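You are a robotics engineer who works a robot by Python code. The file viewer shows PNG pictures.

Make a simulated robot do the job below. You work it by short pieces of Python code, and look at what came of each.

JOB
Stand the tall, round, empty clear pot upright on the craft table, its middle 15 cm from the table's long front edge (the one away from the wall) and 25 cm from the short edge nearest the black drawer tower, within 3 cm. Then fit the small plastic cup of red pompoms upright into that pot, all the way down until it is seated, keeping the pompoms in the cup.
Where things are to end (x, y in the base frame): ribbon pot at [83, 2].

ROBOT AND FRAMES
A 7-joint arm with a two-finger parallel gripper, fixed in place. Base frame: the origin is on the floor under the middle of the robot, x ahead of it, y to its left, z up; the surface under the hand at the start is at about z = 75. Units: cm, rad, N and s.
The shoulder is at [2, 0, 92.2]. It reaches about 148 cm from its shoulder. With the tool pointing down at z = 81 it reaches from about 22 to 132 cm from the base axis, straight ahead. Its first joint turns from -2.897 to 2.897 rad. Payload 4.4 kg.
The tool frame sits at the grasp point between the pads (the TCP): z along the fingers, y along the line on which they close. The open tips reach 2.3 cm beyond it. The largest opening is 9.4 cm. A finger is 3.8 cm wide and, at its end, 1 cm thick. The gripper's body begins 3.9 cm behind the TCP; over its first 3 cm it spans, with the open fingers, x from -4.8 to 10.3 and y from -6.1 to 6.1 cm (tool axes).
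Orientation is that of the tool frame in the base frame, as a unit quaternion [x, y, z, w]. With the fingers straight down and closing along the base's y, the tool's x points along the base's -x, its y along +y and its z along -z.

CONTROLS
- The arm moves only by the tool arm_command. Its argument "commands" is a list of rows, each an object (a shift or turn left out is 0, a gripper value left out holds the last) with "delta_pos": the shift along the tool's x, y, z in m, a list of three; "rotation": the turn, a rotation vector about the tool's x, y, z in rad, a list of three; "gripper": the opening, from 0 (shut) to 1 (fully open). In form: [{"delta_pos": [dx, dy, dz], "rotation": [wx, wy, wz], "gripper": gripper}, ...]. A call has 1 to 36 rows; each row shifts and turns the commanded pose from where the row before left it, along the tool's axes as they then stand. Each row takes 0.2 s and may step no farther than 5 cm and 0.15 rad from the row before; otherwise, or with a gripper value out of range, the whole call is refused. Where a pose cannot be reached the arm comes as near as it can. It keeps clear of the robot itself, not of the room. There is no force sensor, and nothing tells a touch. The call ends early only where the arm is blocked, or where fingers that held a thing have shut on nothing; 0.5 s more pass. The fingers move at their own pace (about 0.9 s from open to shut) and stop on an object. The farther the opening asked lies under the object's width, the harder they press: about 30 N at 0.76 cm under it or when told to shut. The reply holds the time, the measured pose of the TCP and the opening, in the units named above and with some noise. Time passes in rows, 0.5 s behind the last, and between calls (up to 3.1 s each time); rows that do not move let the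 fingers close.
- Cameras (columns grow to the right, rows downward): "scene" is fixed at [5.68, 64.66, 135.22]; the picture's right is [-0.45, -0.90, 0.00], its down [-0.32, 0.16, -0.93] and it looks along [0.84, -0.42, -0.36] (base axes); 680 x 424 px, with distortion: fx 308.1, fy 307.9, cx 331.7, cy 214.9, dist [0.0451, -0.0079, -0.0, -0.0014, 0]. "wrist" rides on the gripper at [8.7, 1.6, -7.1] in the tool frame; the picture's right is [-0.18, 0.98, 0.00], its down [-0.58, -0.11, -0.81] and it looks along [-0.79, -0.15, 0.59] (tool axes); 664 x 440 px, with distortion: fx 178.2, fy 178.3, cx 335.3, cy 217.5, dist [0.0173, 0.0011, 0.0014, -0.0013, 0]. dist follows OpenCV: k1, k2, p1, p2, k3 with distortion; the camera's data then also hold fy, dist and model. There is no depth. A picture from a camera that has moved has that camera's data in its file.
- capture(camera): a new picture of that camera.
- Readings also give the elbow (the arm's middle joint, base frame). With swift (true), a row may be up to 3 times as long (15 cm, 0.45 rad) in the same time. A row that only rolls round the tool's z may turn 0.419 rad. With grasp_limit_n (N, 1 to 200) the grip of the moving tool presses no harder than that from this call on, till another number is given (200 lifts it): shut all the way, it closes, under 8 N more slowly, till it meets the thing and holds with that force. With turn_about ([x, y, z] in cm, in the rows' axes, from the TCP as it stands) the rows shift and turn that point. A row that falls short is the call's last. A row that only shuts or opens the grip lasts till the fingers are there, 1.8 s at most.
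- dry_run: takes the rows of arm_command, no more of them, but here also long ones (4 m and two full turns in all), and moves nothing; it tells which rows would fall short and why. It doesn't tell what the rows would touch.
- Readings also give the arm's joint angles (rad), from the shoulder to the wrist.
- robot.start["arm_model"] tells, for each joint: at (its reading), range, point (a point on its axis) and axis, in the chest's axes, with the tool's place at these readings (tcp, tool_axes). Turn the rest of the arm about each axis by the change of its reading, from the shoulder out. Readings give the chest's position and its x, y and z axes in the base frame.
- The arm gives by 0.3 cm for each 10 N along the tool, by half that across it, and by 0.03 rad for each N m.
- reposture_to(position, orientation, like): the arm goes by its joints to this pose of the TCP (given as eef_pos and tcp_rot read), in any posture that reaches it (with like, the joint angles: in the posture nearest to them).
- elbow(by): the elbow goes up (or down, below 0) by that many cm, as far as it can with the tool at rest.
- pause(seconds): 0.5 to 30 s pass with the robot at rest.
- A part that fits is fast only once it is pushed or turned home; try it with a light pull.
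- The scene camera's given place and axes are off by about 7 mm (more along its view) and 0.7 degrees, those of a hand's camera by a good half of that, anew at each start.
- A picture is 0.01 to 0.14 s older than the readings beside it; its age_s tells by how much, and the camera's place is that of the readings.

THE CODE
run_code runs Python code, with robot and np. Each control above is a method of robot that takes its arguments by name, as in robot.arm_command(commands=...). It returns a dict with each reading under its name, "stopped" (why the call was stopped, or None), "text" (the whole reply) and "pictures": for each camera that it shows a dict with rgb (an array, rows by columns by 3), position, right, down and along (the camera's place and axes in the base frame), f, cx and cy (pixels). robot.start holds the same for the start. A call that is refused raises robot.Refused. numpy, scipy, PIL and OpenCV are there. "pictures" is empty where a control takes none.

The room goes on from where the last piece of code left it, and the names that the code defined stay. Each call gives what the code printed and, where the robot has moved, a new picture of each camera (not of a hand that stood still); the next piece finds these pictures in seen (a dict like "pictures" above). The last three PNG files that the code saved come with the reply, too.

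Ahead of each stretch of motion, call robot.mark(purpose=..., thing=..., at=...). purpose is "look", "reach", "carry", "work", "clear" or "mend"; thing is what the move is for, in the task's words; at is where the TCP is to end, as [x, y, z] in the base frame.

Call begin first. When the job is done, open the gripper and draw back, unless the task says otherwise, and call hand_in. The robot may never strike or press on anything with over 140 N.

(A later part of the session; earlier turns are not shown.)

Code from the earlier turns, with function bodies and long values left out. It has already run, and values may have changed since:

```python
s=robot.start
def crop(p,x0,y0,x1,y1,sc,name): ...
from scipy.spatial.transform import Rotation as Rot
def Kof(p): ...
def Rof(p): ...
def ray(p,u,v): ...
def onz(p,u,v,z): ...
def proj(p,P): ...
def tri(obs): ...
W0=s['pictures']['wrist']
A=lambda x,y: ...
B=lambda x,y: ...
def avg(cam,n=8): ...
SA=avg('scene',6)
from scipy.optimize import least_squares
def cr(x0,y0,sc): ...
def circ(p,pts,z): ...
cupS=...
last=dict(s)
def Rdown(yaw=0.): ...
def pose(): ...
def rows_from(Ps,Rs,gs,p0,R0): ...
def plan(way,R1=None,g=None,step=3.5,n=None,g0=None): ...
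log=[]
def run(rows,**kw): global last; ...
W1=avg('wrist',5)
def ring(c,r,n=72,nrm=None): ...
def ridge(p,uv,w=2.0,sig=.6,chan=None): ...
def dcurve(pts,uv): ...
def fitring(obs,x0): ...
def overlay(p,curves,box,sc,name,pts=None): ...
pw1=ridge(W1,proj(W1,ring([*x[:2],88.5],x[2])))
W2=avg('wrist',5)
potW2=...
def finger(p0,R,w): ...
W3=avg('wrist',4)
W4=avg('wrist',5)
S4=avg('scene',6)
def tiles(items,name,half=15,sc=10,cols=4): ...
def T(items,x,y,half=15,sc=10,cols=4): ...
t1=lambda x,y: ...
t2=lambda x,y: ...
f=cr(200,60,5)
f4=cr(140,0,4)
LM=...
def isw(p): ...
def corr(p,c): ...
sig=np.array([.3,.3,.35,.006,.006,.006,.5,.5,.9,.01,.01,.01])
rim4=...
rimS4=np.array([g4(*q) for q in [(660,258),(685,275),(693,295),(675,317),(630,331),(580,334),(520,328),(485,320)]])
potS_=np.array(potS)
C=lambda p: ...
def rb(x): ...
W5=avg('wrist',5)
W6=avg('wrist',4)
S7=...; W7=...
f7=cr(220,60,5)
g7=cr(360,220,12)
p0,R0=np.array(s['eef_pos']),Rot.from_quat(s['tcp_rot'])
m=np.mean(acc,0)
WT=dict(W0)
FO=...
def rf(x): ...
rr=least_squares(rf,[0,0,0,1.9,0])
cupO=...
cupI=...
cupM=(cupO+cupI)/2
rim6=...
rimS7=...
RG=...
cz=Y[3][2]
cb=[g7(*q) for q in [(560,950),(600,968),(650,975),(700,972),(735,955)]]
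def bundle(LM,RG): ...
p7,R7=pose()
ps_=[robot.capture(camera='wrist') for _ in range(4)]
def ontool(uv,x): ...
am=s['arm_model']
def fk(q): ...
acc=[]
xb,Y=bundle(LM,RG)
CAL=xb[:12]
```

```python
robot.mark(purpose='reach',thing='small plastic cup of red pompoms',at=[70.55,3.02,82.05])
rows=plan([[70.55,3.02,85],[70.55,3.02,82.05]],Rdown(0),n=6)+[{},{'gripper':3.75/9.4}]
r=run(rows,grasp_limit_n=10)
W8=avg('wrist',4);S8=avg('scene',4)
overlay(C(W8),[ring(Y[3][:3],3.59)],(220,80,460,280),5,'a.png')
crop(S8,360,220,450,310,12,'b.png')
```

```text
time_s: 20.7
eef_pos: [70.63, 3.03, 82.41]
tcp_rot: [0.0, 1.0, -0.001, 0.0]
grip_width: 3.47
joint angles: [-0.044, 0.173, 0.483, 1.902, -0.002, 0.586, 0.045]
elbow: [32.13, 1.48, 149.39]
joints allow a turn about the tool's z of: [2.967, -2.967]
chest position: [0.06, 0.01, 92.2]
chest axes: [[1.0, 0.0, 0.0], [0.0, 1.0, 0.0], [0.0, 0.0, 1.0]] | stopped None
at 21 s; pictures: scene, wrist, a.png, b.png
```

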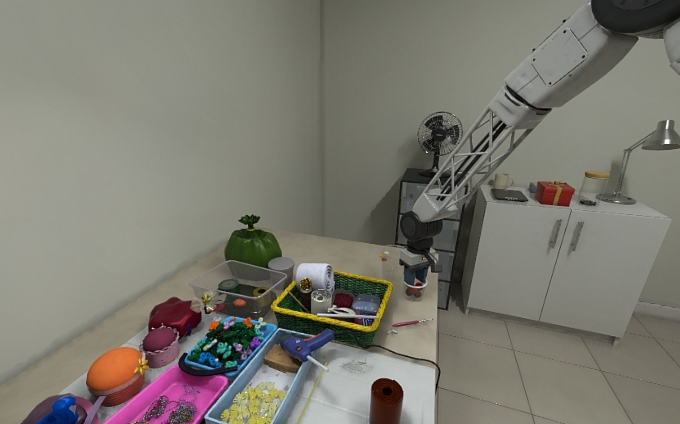

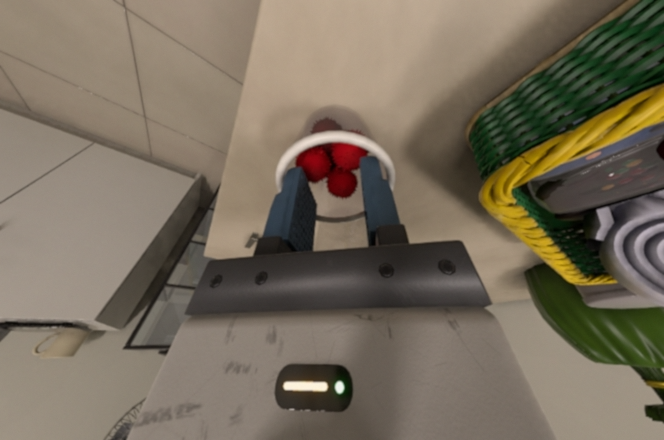

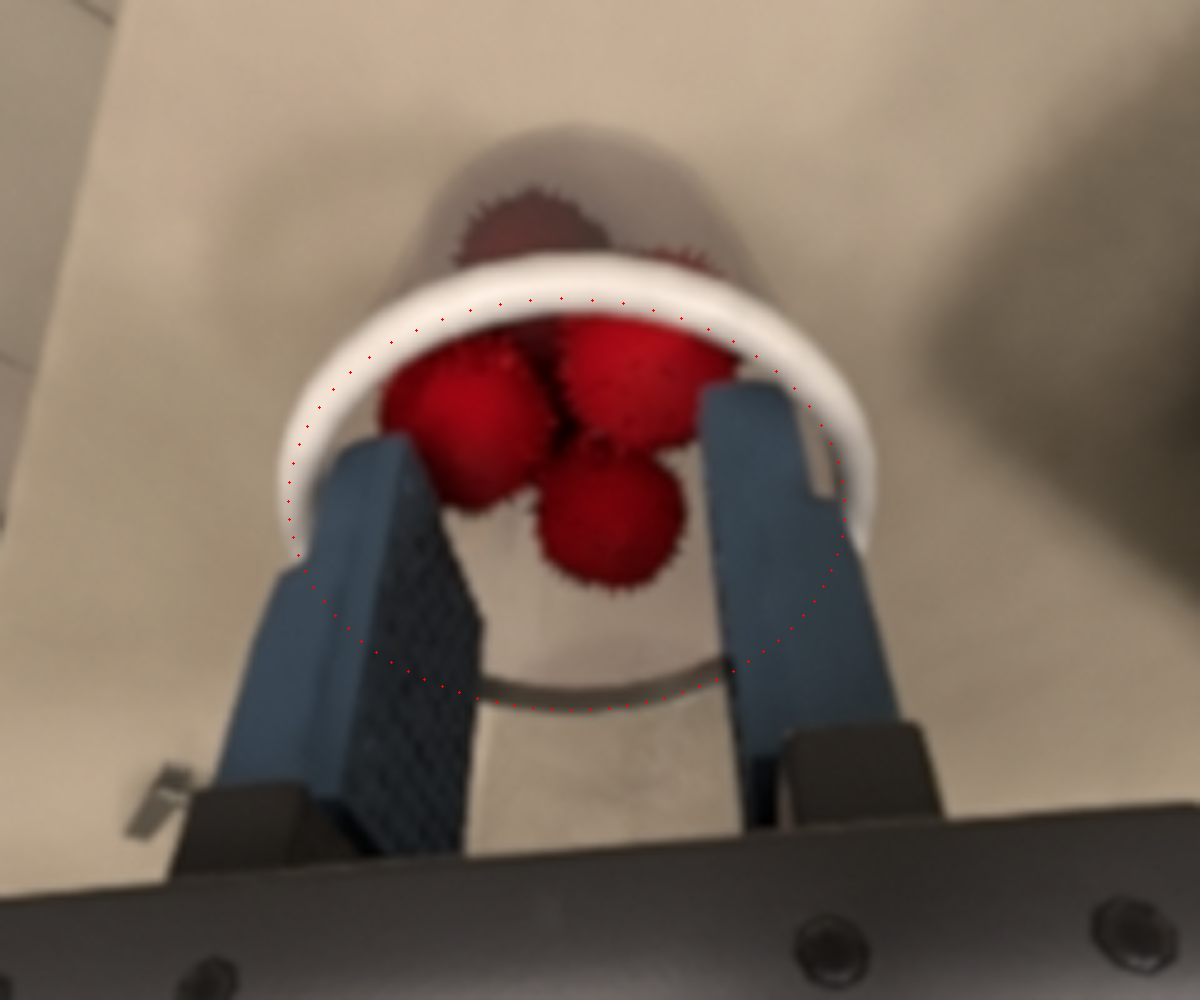

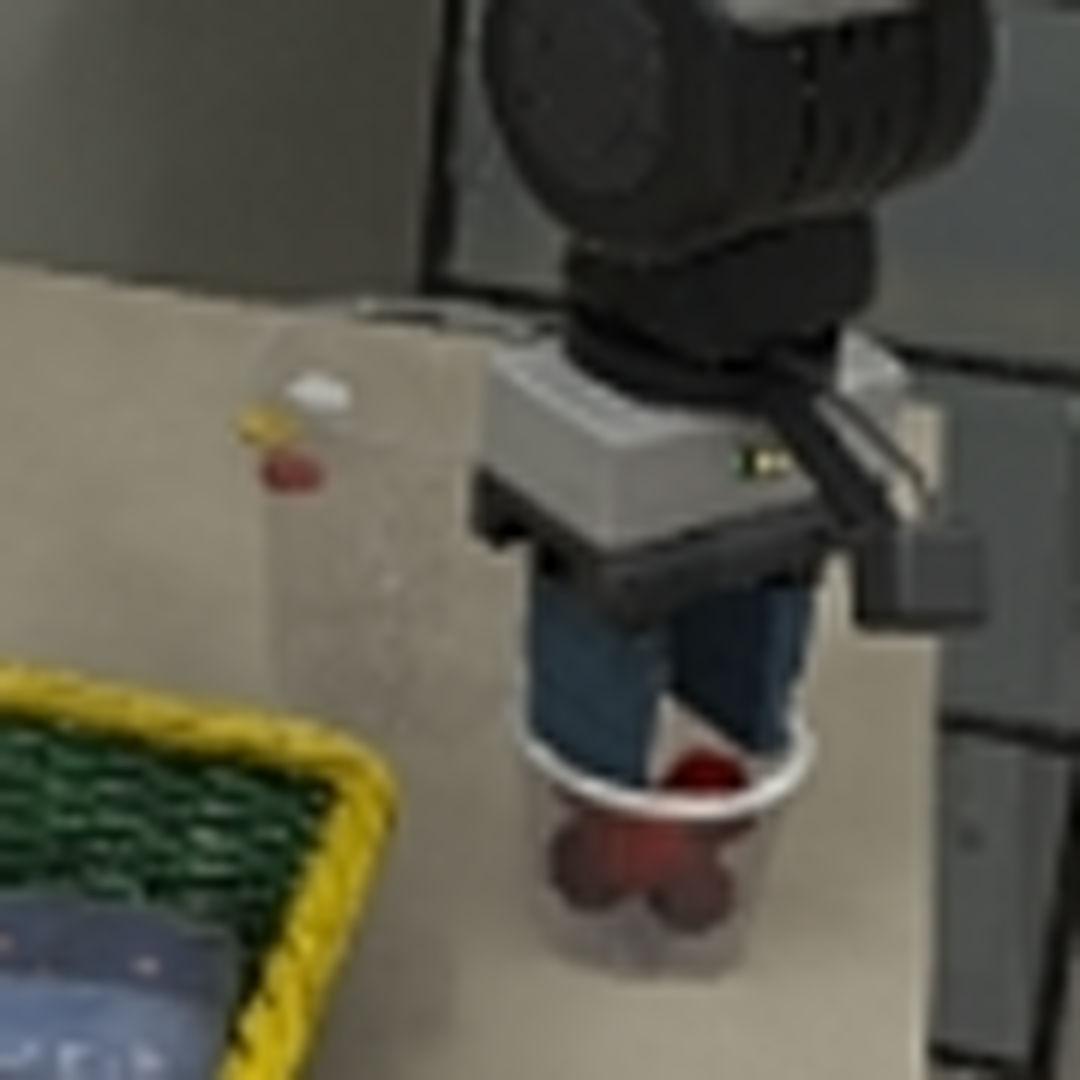

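```python
robot.mark(purpose='carry',thing='small plastic cup of red pompoms',at=[70.6,3.02,85])
r=run(plan([70.6,3.02,85],Rdown(0),n=4))
W9=avg('wrist',5);S9=avg('scene',4)
crop(W9,220,80,460,280,5,'a.png')
crop(S9,360,220,450,310,12,'b.png')
d=np.clip(128+(W9['rgb']-W8['rgb'])*2,0,255);crop(d,220,80,460,280,4,'c.png')
```

```text
time_s: 21.8
eef_pos: [70.56, 3.04, 84.76]
tcp_rot: [0.0, 1.0, 0.004, 0.001]
grip_width: 3.5
joint angles: [-0.044, 0.147, 0.468, 1.908, 0.01, 0.616, 0.033]
elbow: [30.56, 1.27, 150.36]
joints allow a turn about the tool's z of: [2.967, -2.967]
chest position: [0.06, 0.01, 92.2]
chest axes: [[1.0, 0.0, 0.0], [0.0, 1.0, 0.0], [0.0, 0.0, 1.0]] | stopped None
at 22 s; pictures: scene, wrist, a.png, b.png, c.png
```

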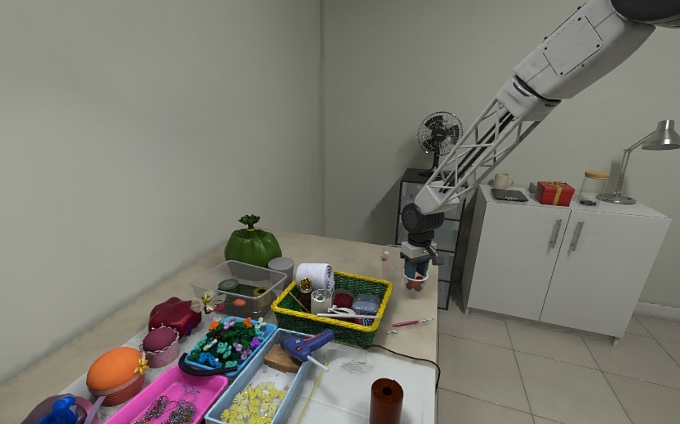

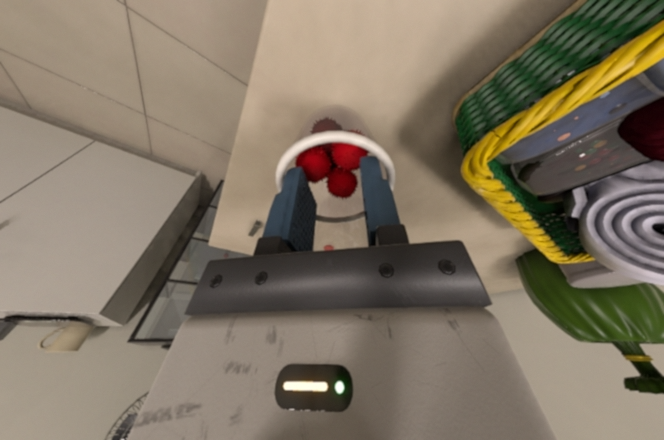

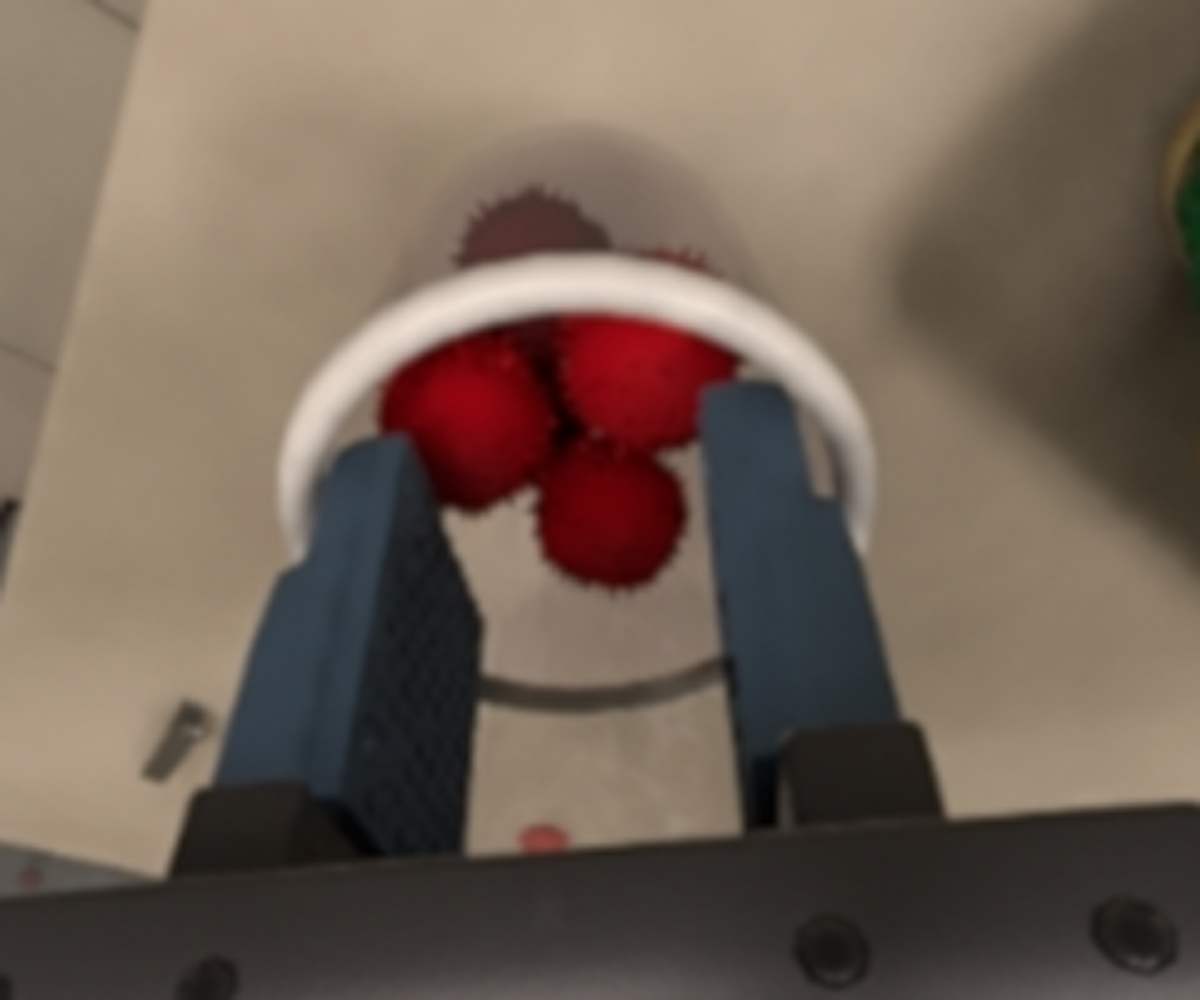

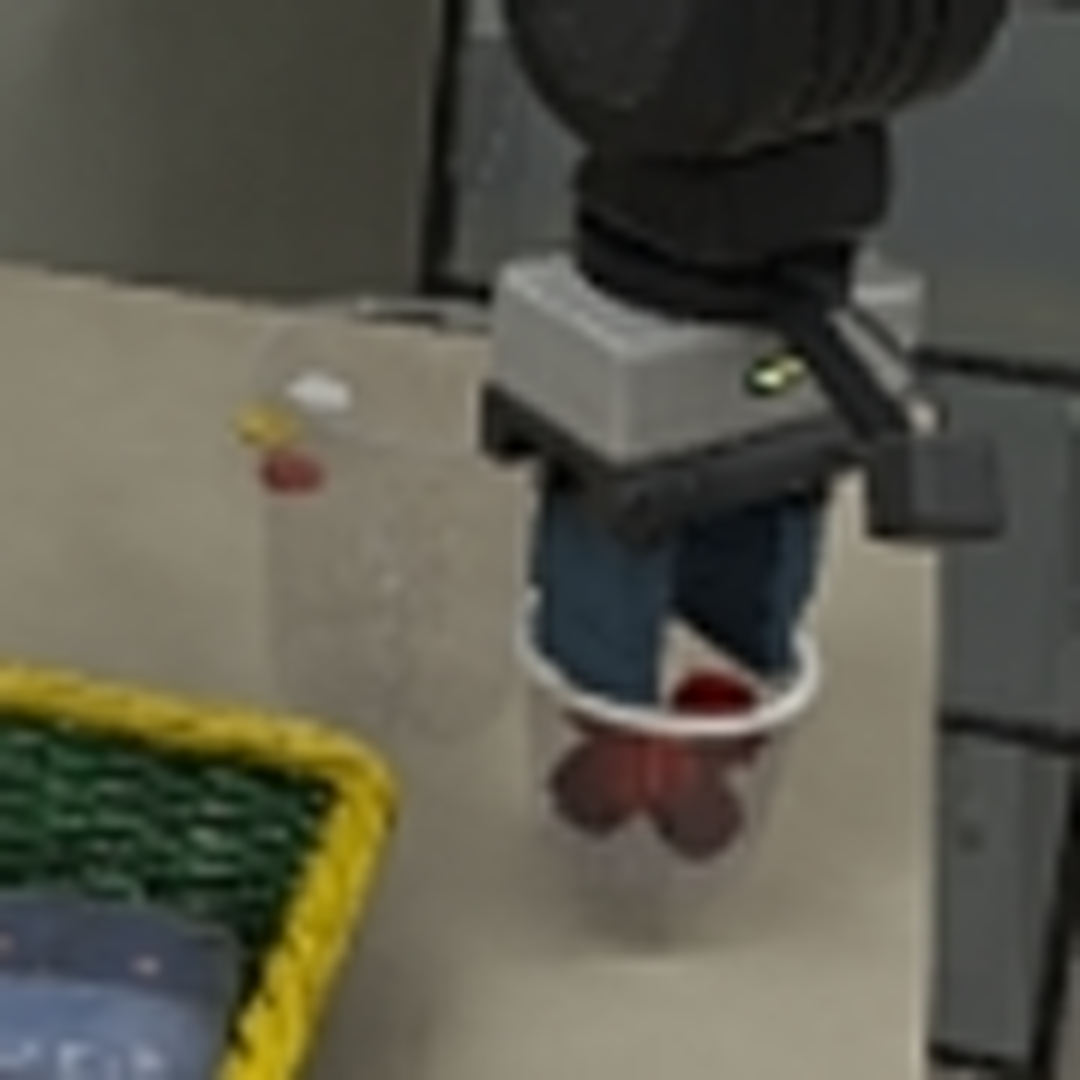

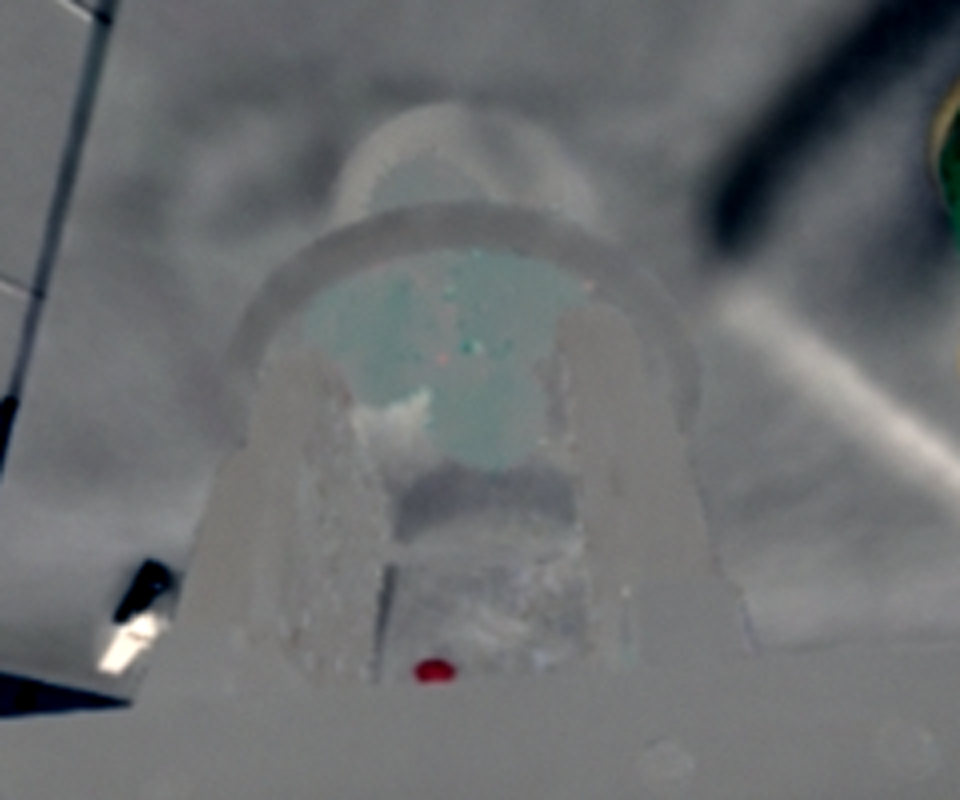

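```python
robot.mark(purpose='carry',thing='small plastic cup of red pompoms',at=[82.9,2.06,94.6])
r=run(plan([[70.6,3.02,93],[72.5,2.9,97.2],[81,2.2,97.2],[82.9,2.06,94.8]],Rdown(0),step=2.8))
W10=avg('wrist',6);S10=avg('scene',6)
crop(W10,230,50,450,250,5,'a.png')
crop(S10,350,195,440,295,11,'b.png')
```

```text
time_s: 24.9
eef_pos: [83.03, 1.97, 94.89]
tcp_rot: [0.0, 1.0, 0.0, 0.0]
grip_width: 3.51
joint angles: [-0.024, 0.236, 0.365, 1.695, -0.002, 0.848, 0.026]
elbow: [33.12, 0.67, 150.3]
joints allow a turn about the tool's z of: [2.967, -2.967]
chest position: [0.06, 0.01, 92.2]
chest axes: [[1.0, 0.0, 0.0], [0.0, 1.0, 0.0], [0.0, 0.0, 1.0]] | stopped None
at 25 s; pictures: scene, wrist, a.png, b.png
```

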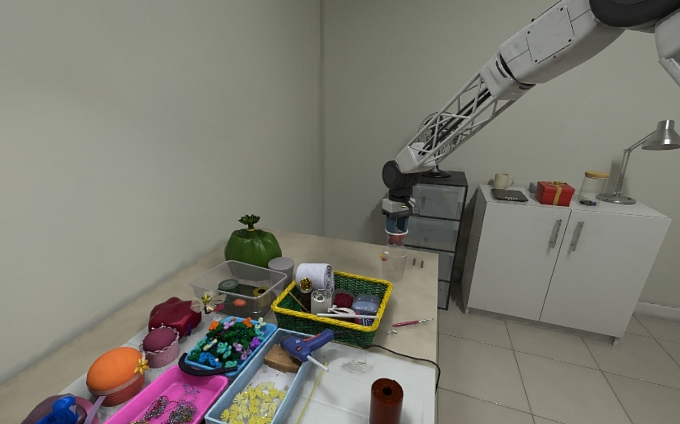

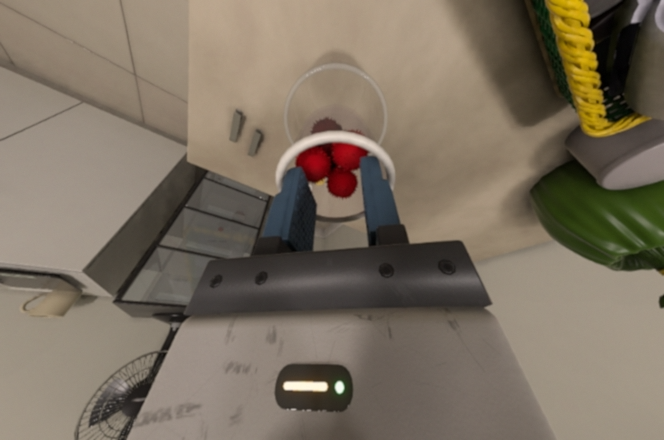

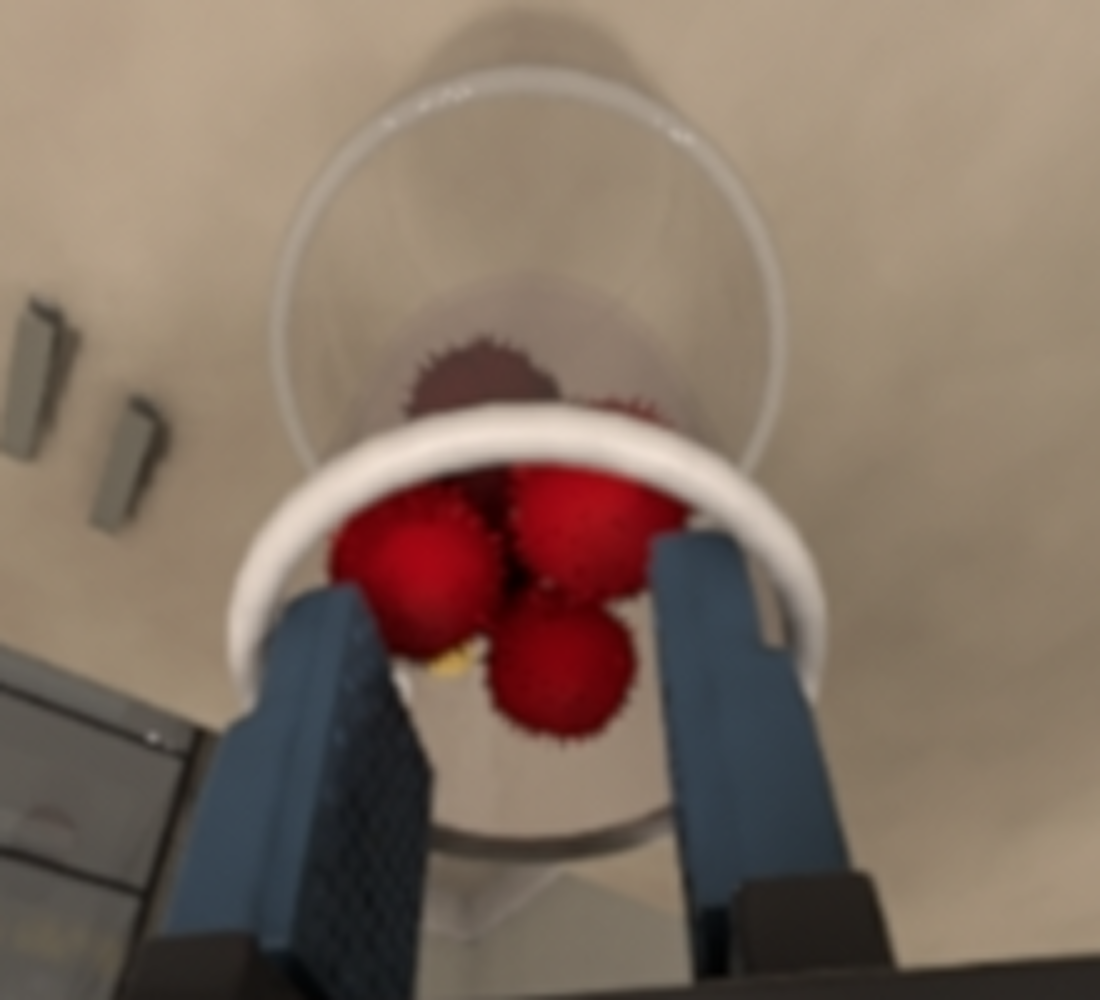

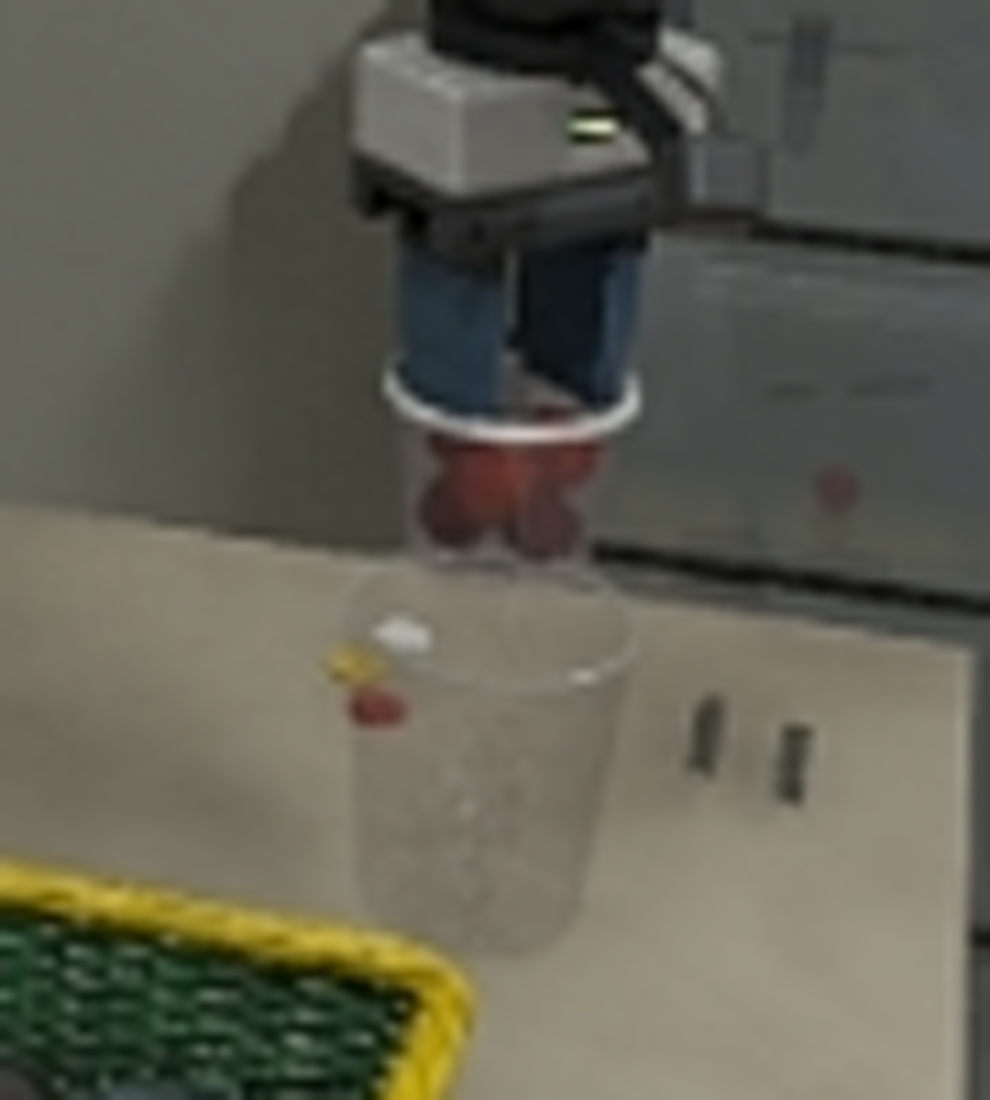

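```python
f10=cr(230,50,5)
rim10=np.array([f10(*q) for q in [(305,460),(283,390),(281,310),(303,225),(350,157),(420,105),(470,87),(530,80),(600,92),(680,135),(740,205),(772,280),(780,350),(770,420),(752,462)]])
cup10=np.array([f10(*q) for q in [(243,660),(250,600),(285,540),(340,492),(400,460),(470,438),(540,433),(610,443),(680,473),(740,517),(790,575),(810,630),(450,843),(520,850),(590,845),(650,825)]])
p10,R10=pose();WTc=C(WT)
pf,Rf=fk(last['joint angles']);print(pf,p10,W10['position']-R10.apply(WT['position']))
for z in (9.4,9.7,10): print('pot tool',z,circ(WTc,rim10,z))
for z in (1.5,1.7,1.9): print('cup tool',z,circ(WTc,cup10,z))
print('pot base',circ(C(W10),rim10,85.19))
for nm,pts,rad,z in (('pot',rim10,4.53,9.7),('cup',cup10,3.59,1.7)):
    rr=least_squares(lambda x:dcurve(pts,proj(WTc,ring(x[:3],rad,120,x[3:]))),[0,0,z,0,0]);print(nm,rr.x[:3],np.degrees(rr.x[3:]),rr.fun.std())
pb=onz(C(W10),*f10(540,5),74.3);print(pb,np.linalg.norm(pb[:2]-[82.9,2.06]))
# table edges
E1=np.array([onz(C(W10),*q,74.3)[:2] for q in [(189.5,5),(188.5,80),(187,160)]]);E2=np.array([onz(C(W10),*q,74.3)[:2] for q in [(188,162),(230,179),(274,196),(480,262),(545,244)]])
print(E1,E2)
```

```text
[82.93  1.92 94.75] [83.03  1.97 94.89] [83.11  1.94 94.87]
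pot tool 9.4 (array([0.1 , 0.02, 4.51]), np.float64(0.02206352526298016))
pot tool 9.7 (array([-0.05, -0.01,  4.59]), np.float64(0.022470756181968383))
pot tool 10 (array([-0.21, -0.04,  4.68]), np.float64(0.022877987100956575))
cup tool 1.5 (array([0.37, 0.04, 3.5 ]), np.float64(0.04013853778687266))
cup tool 1.7 (array([ 0.18, -0.  ,  3.58]), np.float64(0.04109950039828206))
cup tool 1.9 (array([-0.02, -0.04,  3.67]), np.float64(0.042060463009691344))
pot base (array([83.06,  1.95,  4.58]), np.float64(0.0208804322627078))
pot [ 0.03 -0.01  9.49] [-0.26 -3.29] 0.11955878698295529
cup [0.21 0.01 1.64] [0.74 0.8 ] 0.5404120536731636
[79.85  2.76 74.3 ] 3.1325925686851384
[[ 74.25 -10.95]
 [ 79.36 -16.13]
 [ 89.5  -26.22]] [[ 89.89 -26.4 ]
 [ 94.78 -21.6 ]
 [100.89 -15.22]
 [148.79  46.05]
 [136.1   58.75]]
at 25 s; pictures: none, as the robot has not moved
```

```python
robot.mark(purpose='carry',thing='small plastic cup of red pompoms',at=[83.08,1.97,83.6])
r=run(plan([83.08,1.97,83.6],Rdown(0),step=1.6))
print(fk(r['joint angles'])[0])
W11=avg('wrist',5);S11=avg('scene',5)
crop(W11,220,70,460,270,5,'a.png')
crop(S11,350,205,440,295,11,'b.png')
```

```text
time_s: 27.5
eef_pos: [82.92, 1.98, 83.56]
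tcp_rot: [0.0, 1.0, 0.0, 0.0]
grip_width: 3.51
joint angles: [-0.024, 0.314, 0.435, 1.693, -0.002, 0.702, 0.026]
elbow: [38.93, 0.99, 145.88]
joints allow a turn about the tool's z of: [2.967, -2.967]
chest position: [0.06, 0.01, 92.2]
chest axes: [[1.0, 0.0, 0.0], [0.0, 1.0, 0.0], [0.0, 0.0, 1.0]] | stopped None
[82.9   1.93 83.48]
at 28 s; pictures: scene, wrist, a.png, b.png
```

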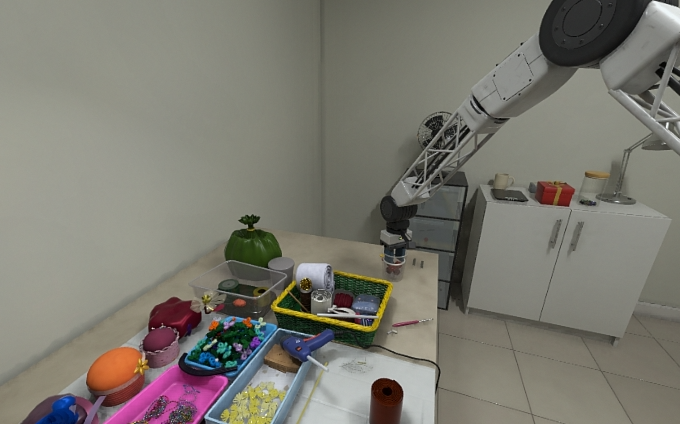

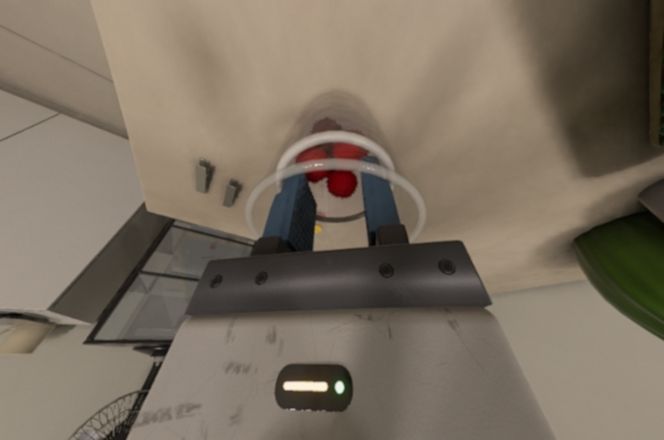

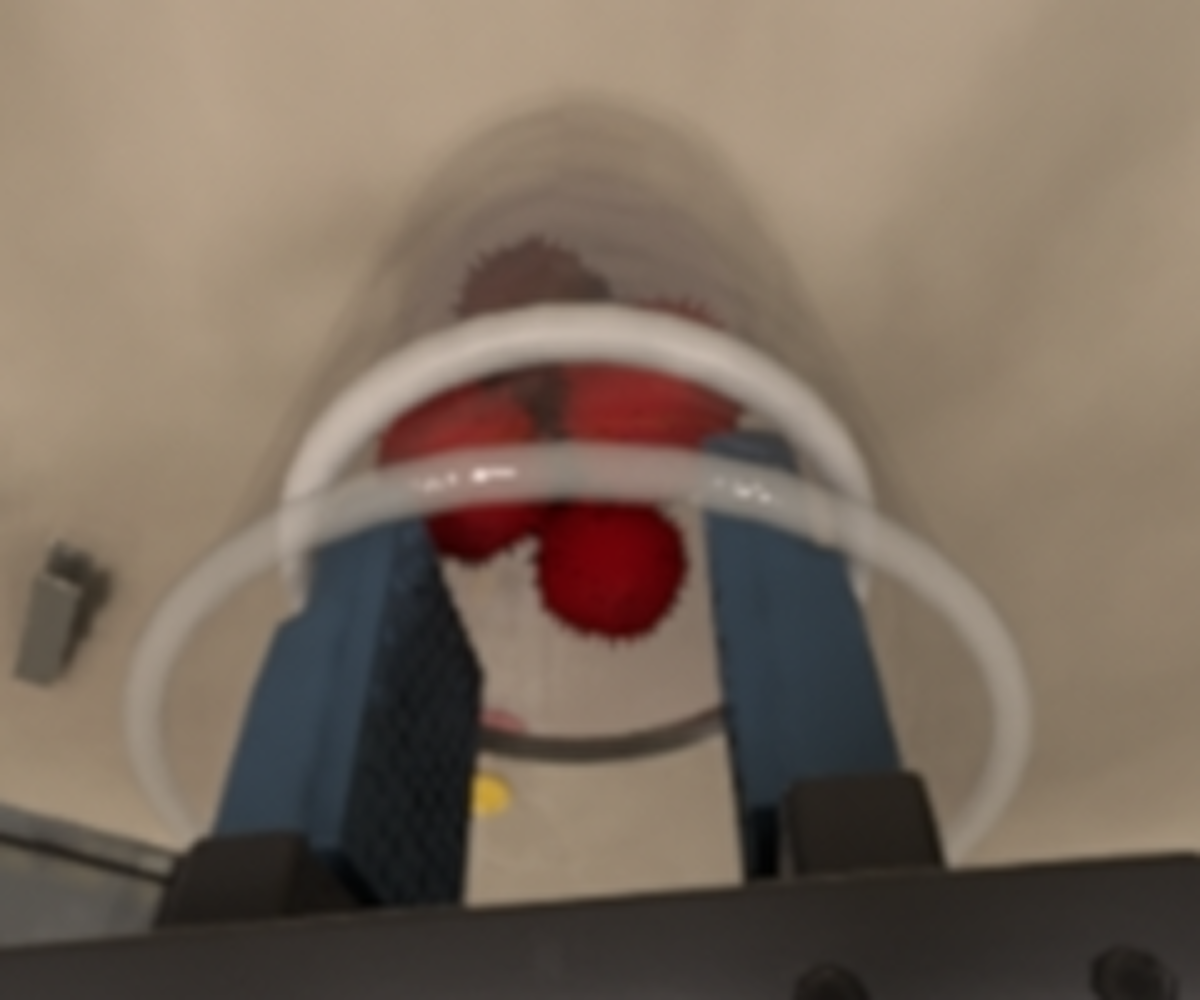

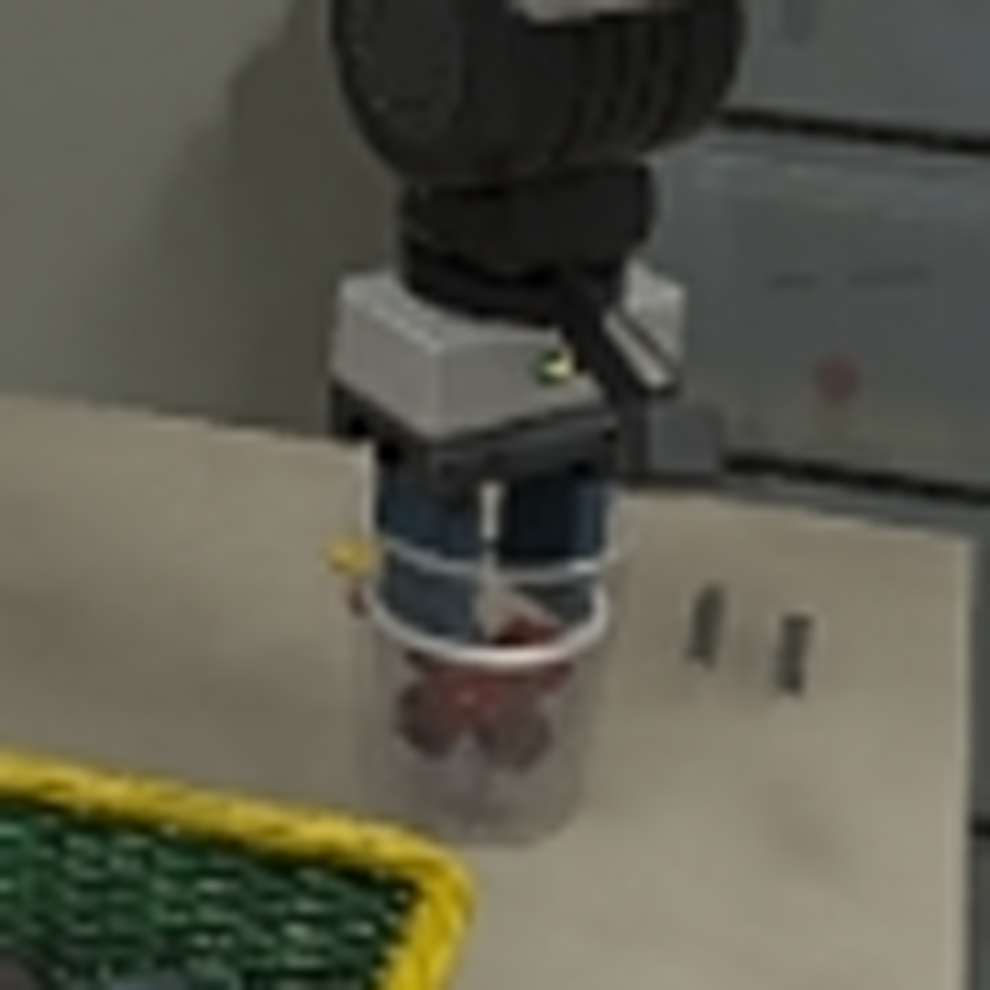

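```python
print('grasp height',fk(log[7]['joint angles'])[0],log[7]['eef_pos'])
robot.mark(purpose='work',thing='small plastic cup of red pompoms',at=[82.95,1.97,82.05])
r=run([{'delta_pos':[0,0,d/100]} for d in (.35,.45,.35,.22,.1)])
print(fk(r['joint angles'])[0])
W12=avg('wrist',5);S12=avg('scene',5)
print(W11['position'],W12['position'],W8['position'])
crop(W12,220,70,460,270,5,'a.png')
crop(S12,350,205,440,295,11,'b.png')
```

```text
grasp height [70.67  3.01 82.22] [70.63, 3.03, 82.41]
time_s: 28.6
eef_pos: [82.93, 1.94, 82.67]
tcp_rot: [0.0, 1.0, 0.001, -0.001]
grip_width: 3.5
joint angles: [-0.024, 0.323, 0.44, 1.689, 0.003, 0.691, 0.019]
elbow: [39.67, 1.23, 145.61]
joints allow a turn about the tool's z of: [2.967, -2.967]
chest position: [0.05, 0.01, 92.2]
chest axes: [[1.0, 0.0, 0.0001], [0.0, 1.0, 0.0], [-0.0001, 0.0, 1.0]] | stopped None
[83.05  1.99 82.57]
[74.29  3.56 90.75] [74.42  3.5  89.8 ] [62.    4.73 89.46]
at 29 s; pictures: scene, wrist, a.png, b.png
```

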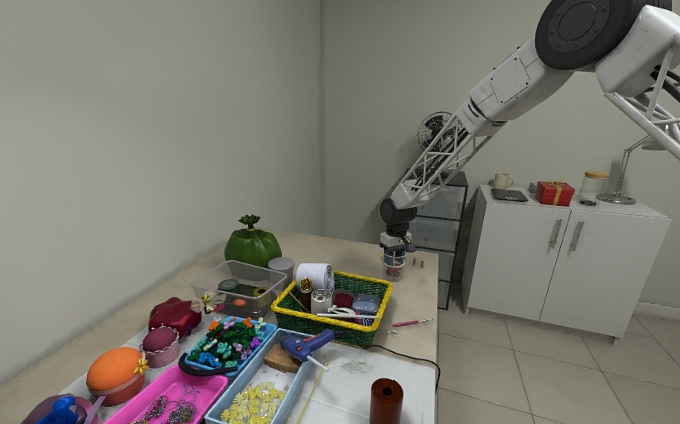

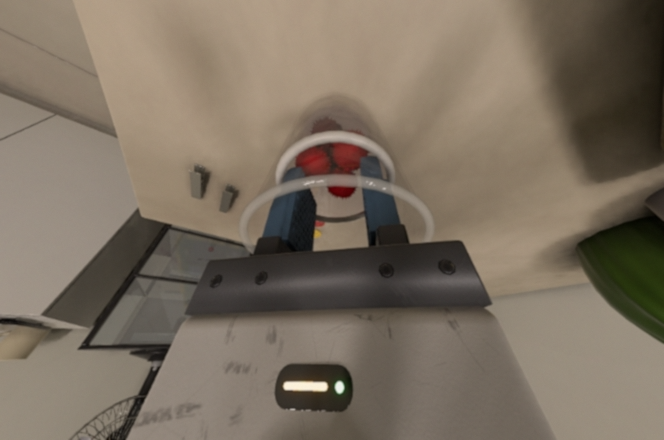

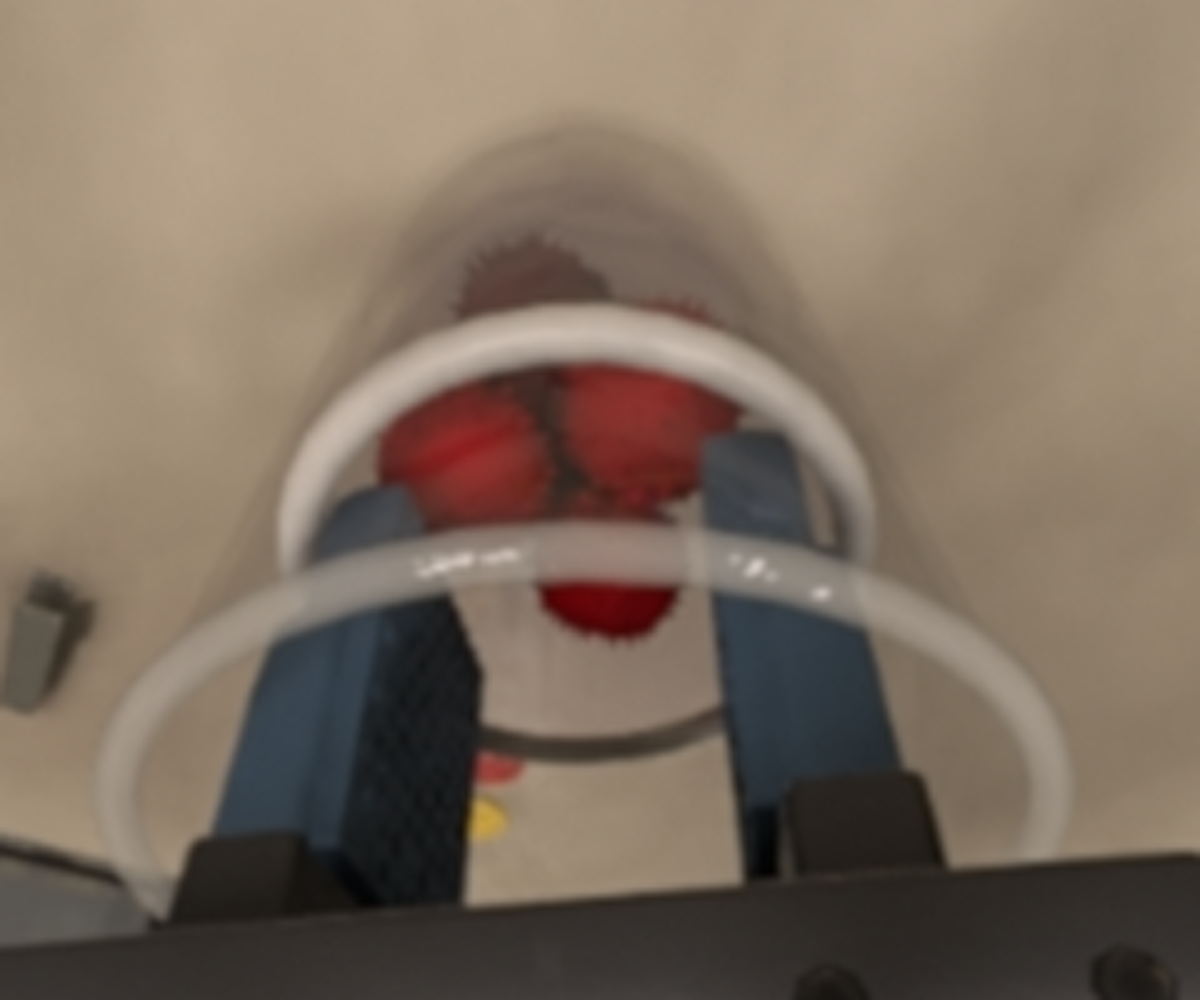

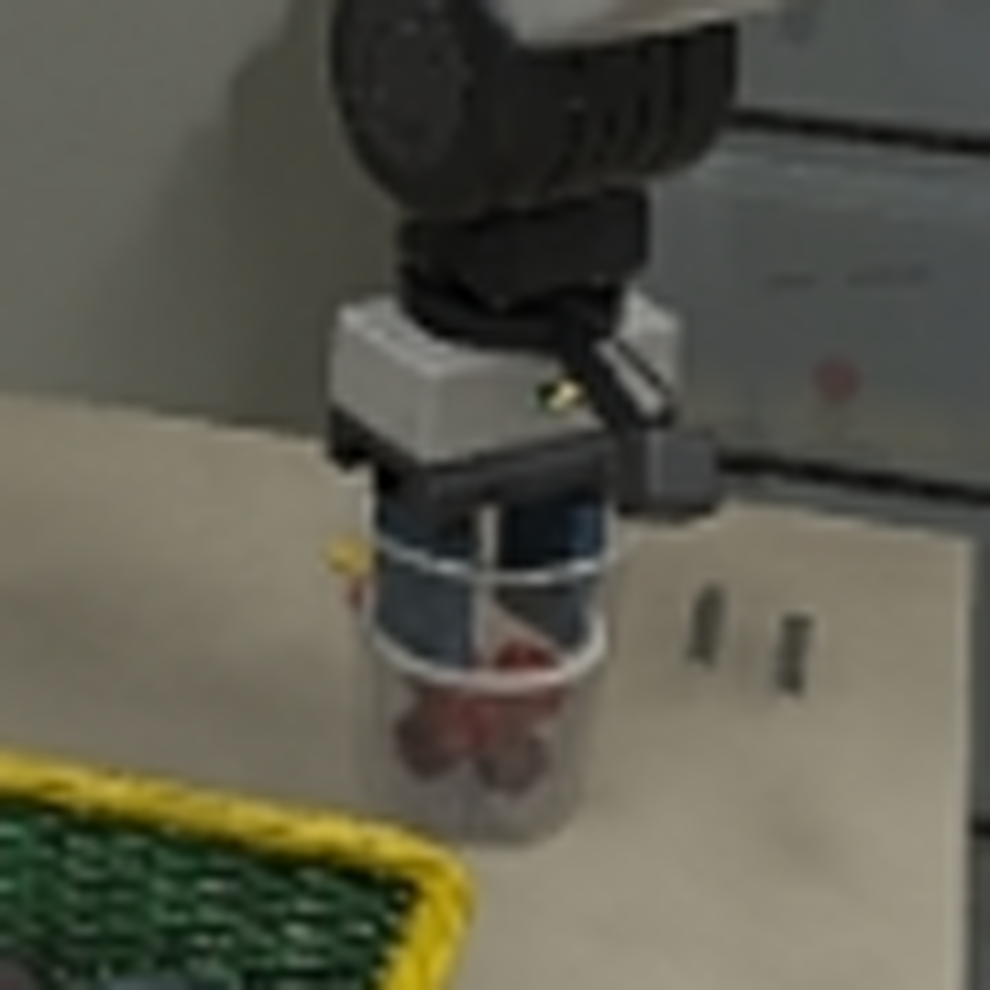

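```python
robot.mark(purpose='work',thing='small plastic cup of red pompoms',at=[82.95,1.97,83.2])
r=run([{'delta_pos':[0,0,-d/100]} for d in (.3,.4,.3,.15)])
print(fk(r['joint angles'])[0])
W13=avg('wrist',5);S13=avg('scene',5)
print(W13['position'])
crop(W13,220,70,460,270,5,'a.png')
crop(S13,350,205,440,295,11,'b.png')
```

```text
time_s: 29.7
eef_pos: [82.93, 1.96, 83.24]
tcp_rot: [0.0, 1.0, -0.001, 0.0]
grip_width: 3.5
joint angles: [-0.026, 0.316, 0.438, 1.691, -0.002, 0.698, 0.026]
elbow: [39.17, 0.88, 145.84]
joints allow a turn about the tool's z of: [2.967, -2.967]
chest position: [0.06, 0.01, 92.2]
chest axes: [[1.0, 0.0, 0.0], [0.0, 1.0, 0.0], [0.0, 0.0, 1.0]] | stopped None
[82.95  2.09 83.2 ]
[74.39  3.68 90.46]
at 30 s; pictures: scene, wrist, a.png, b.png
```

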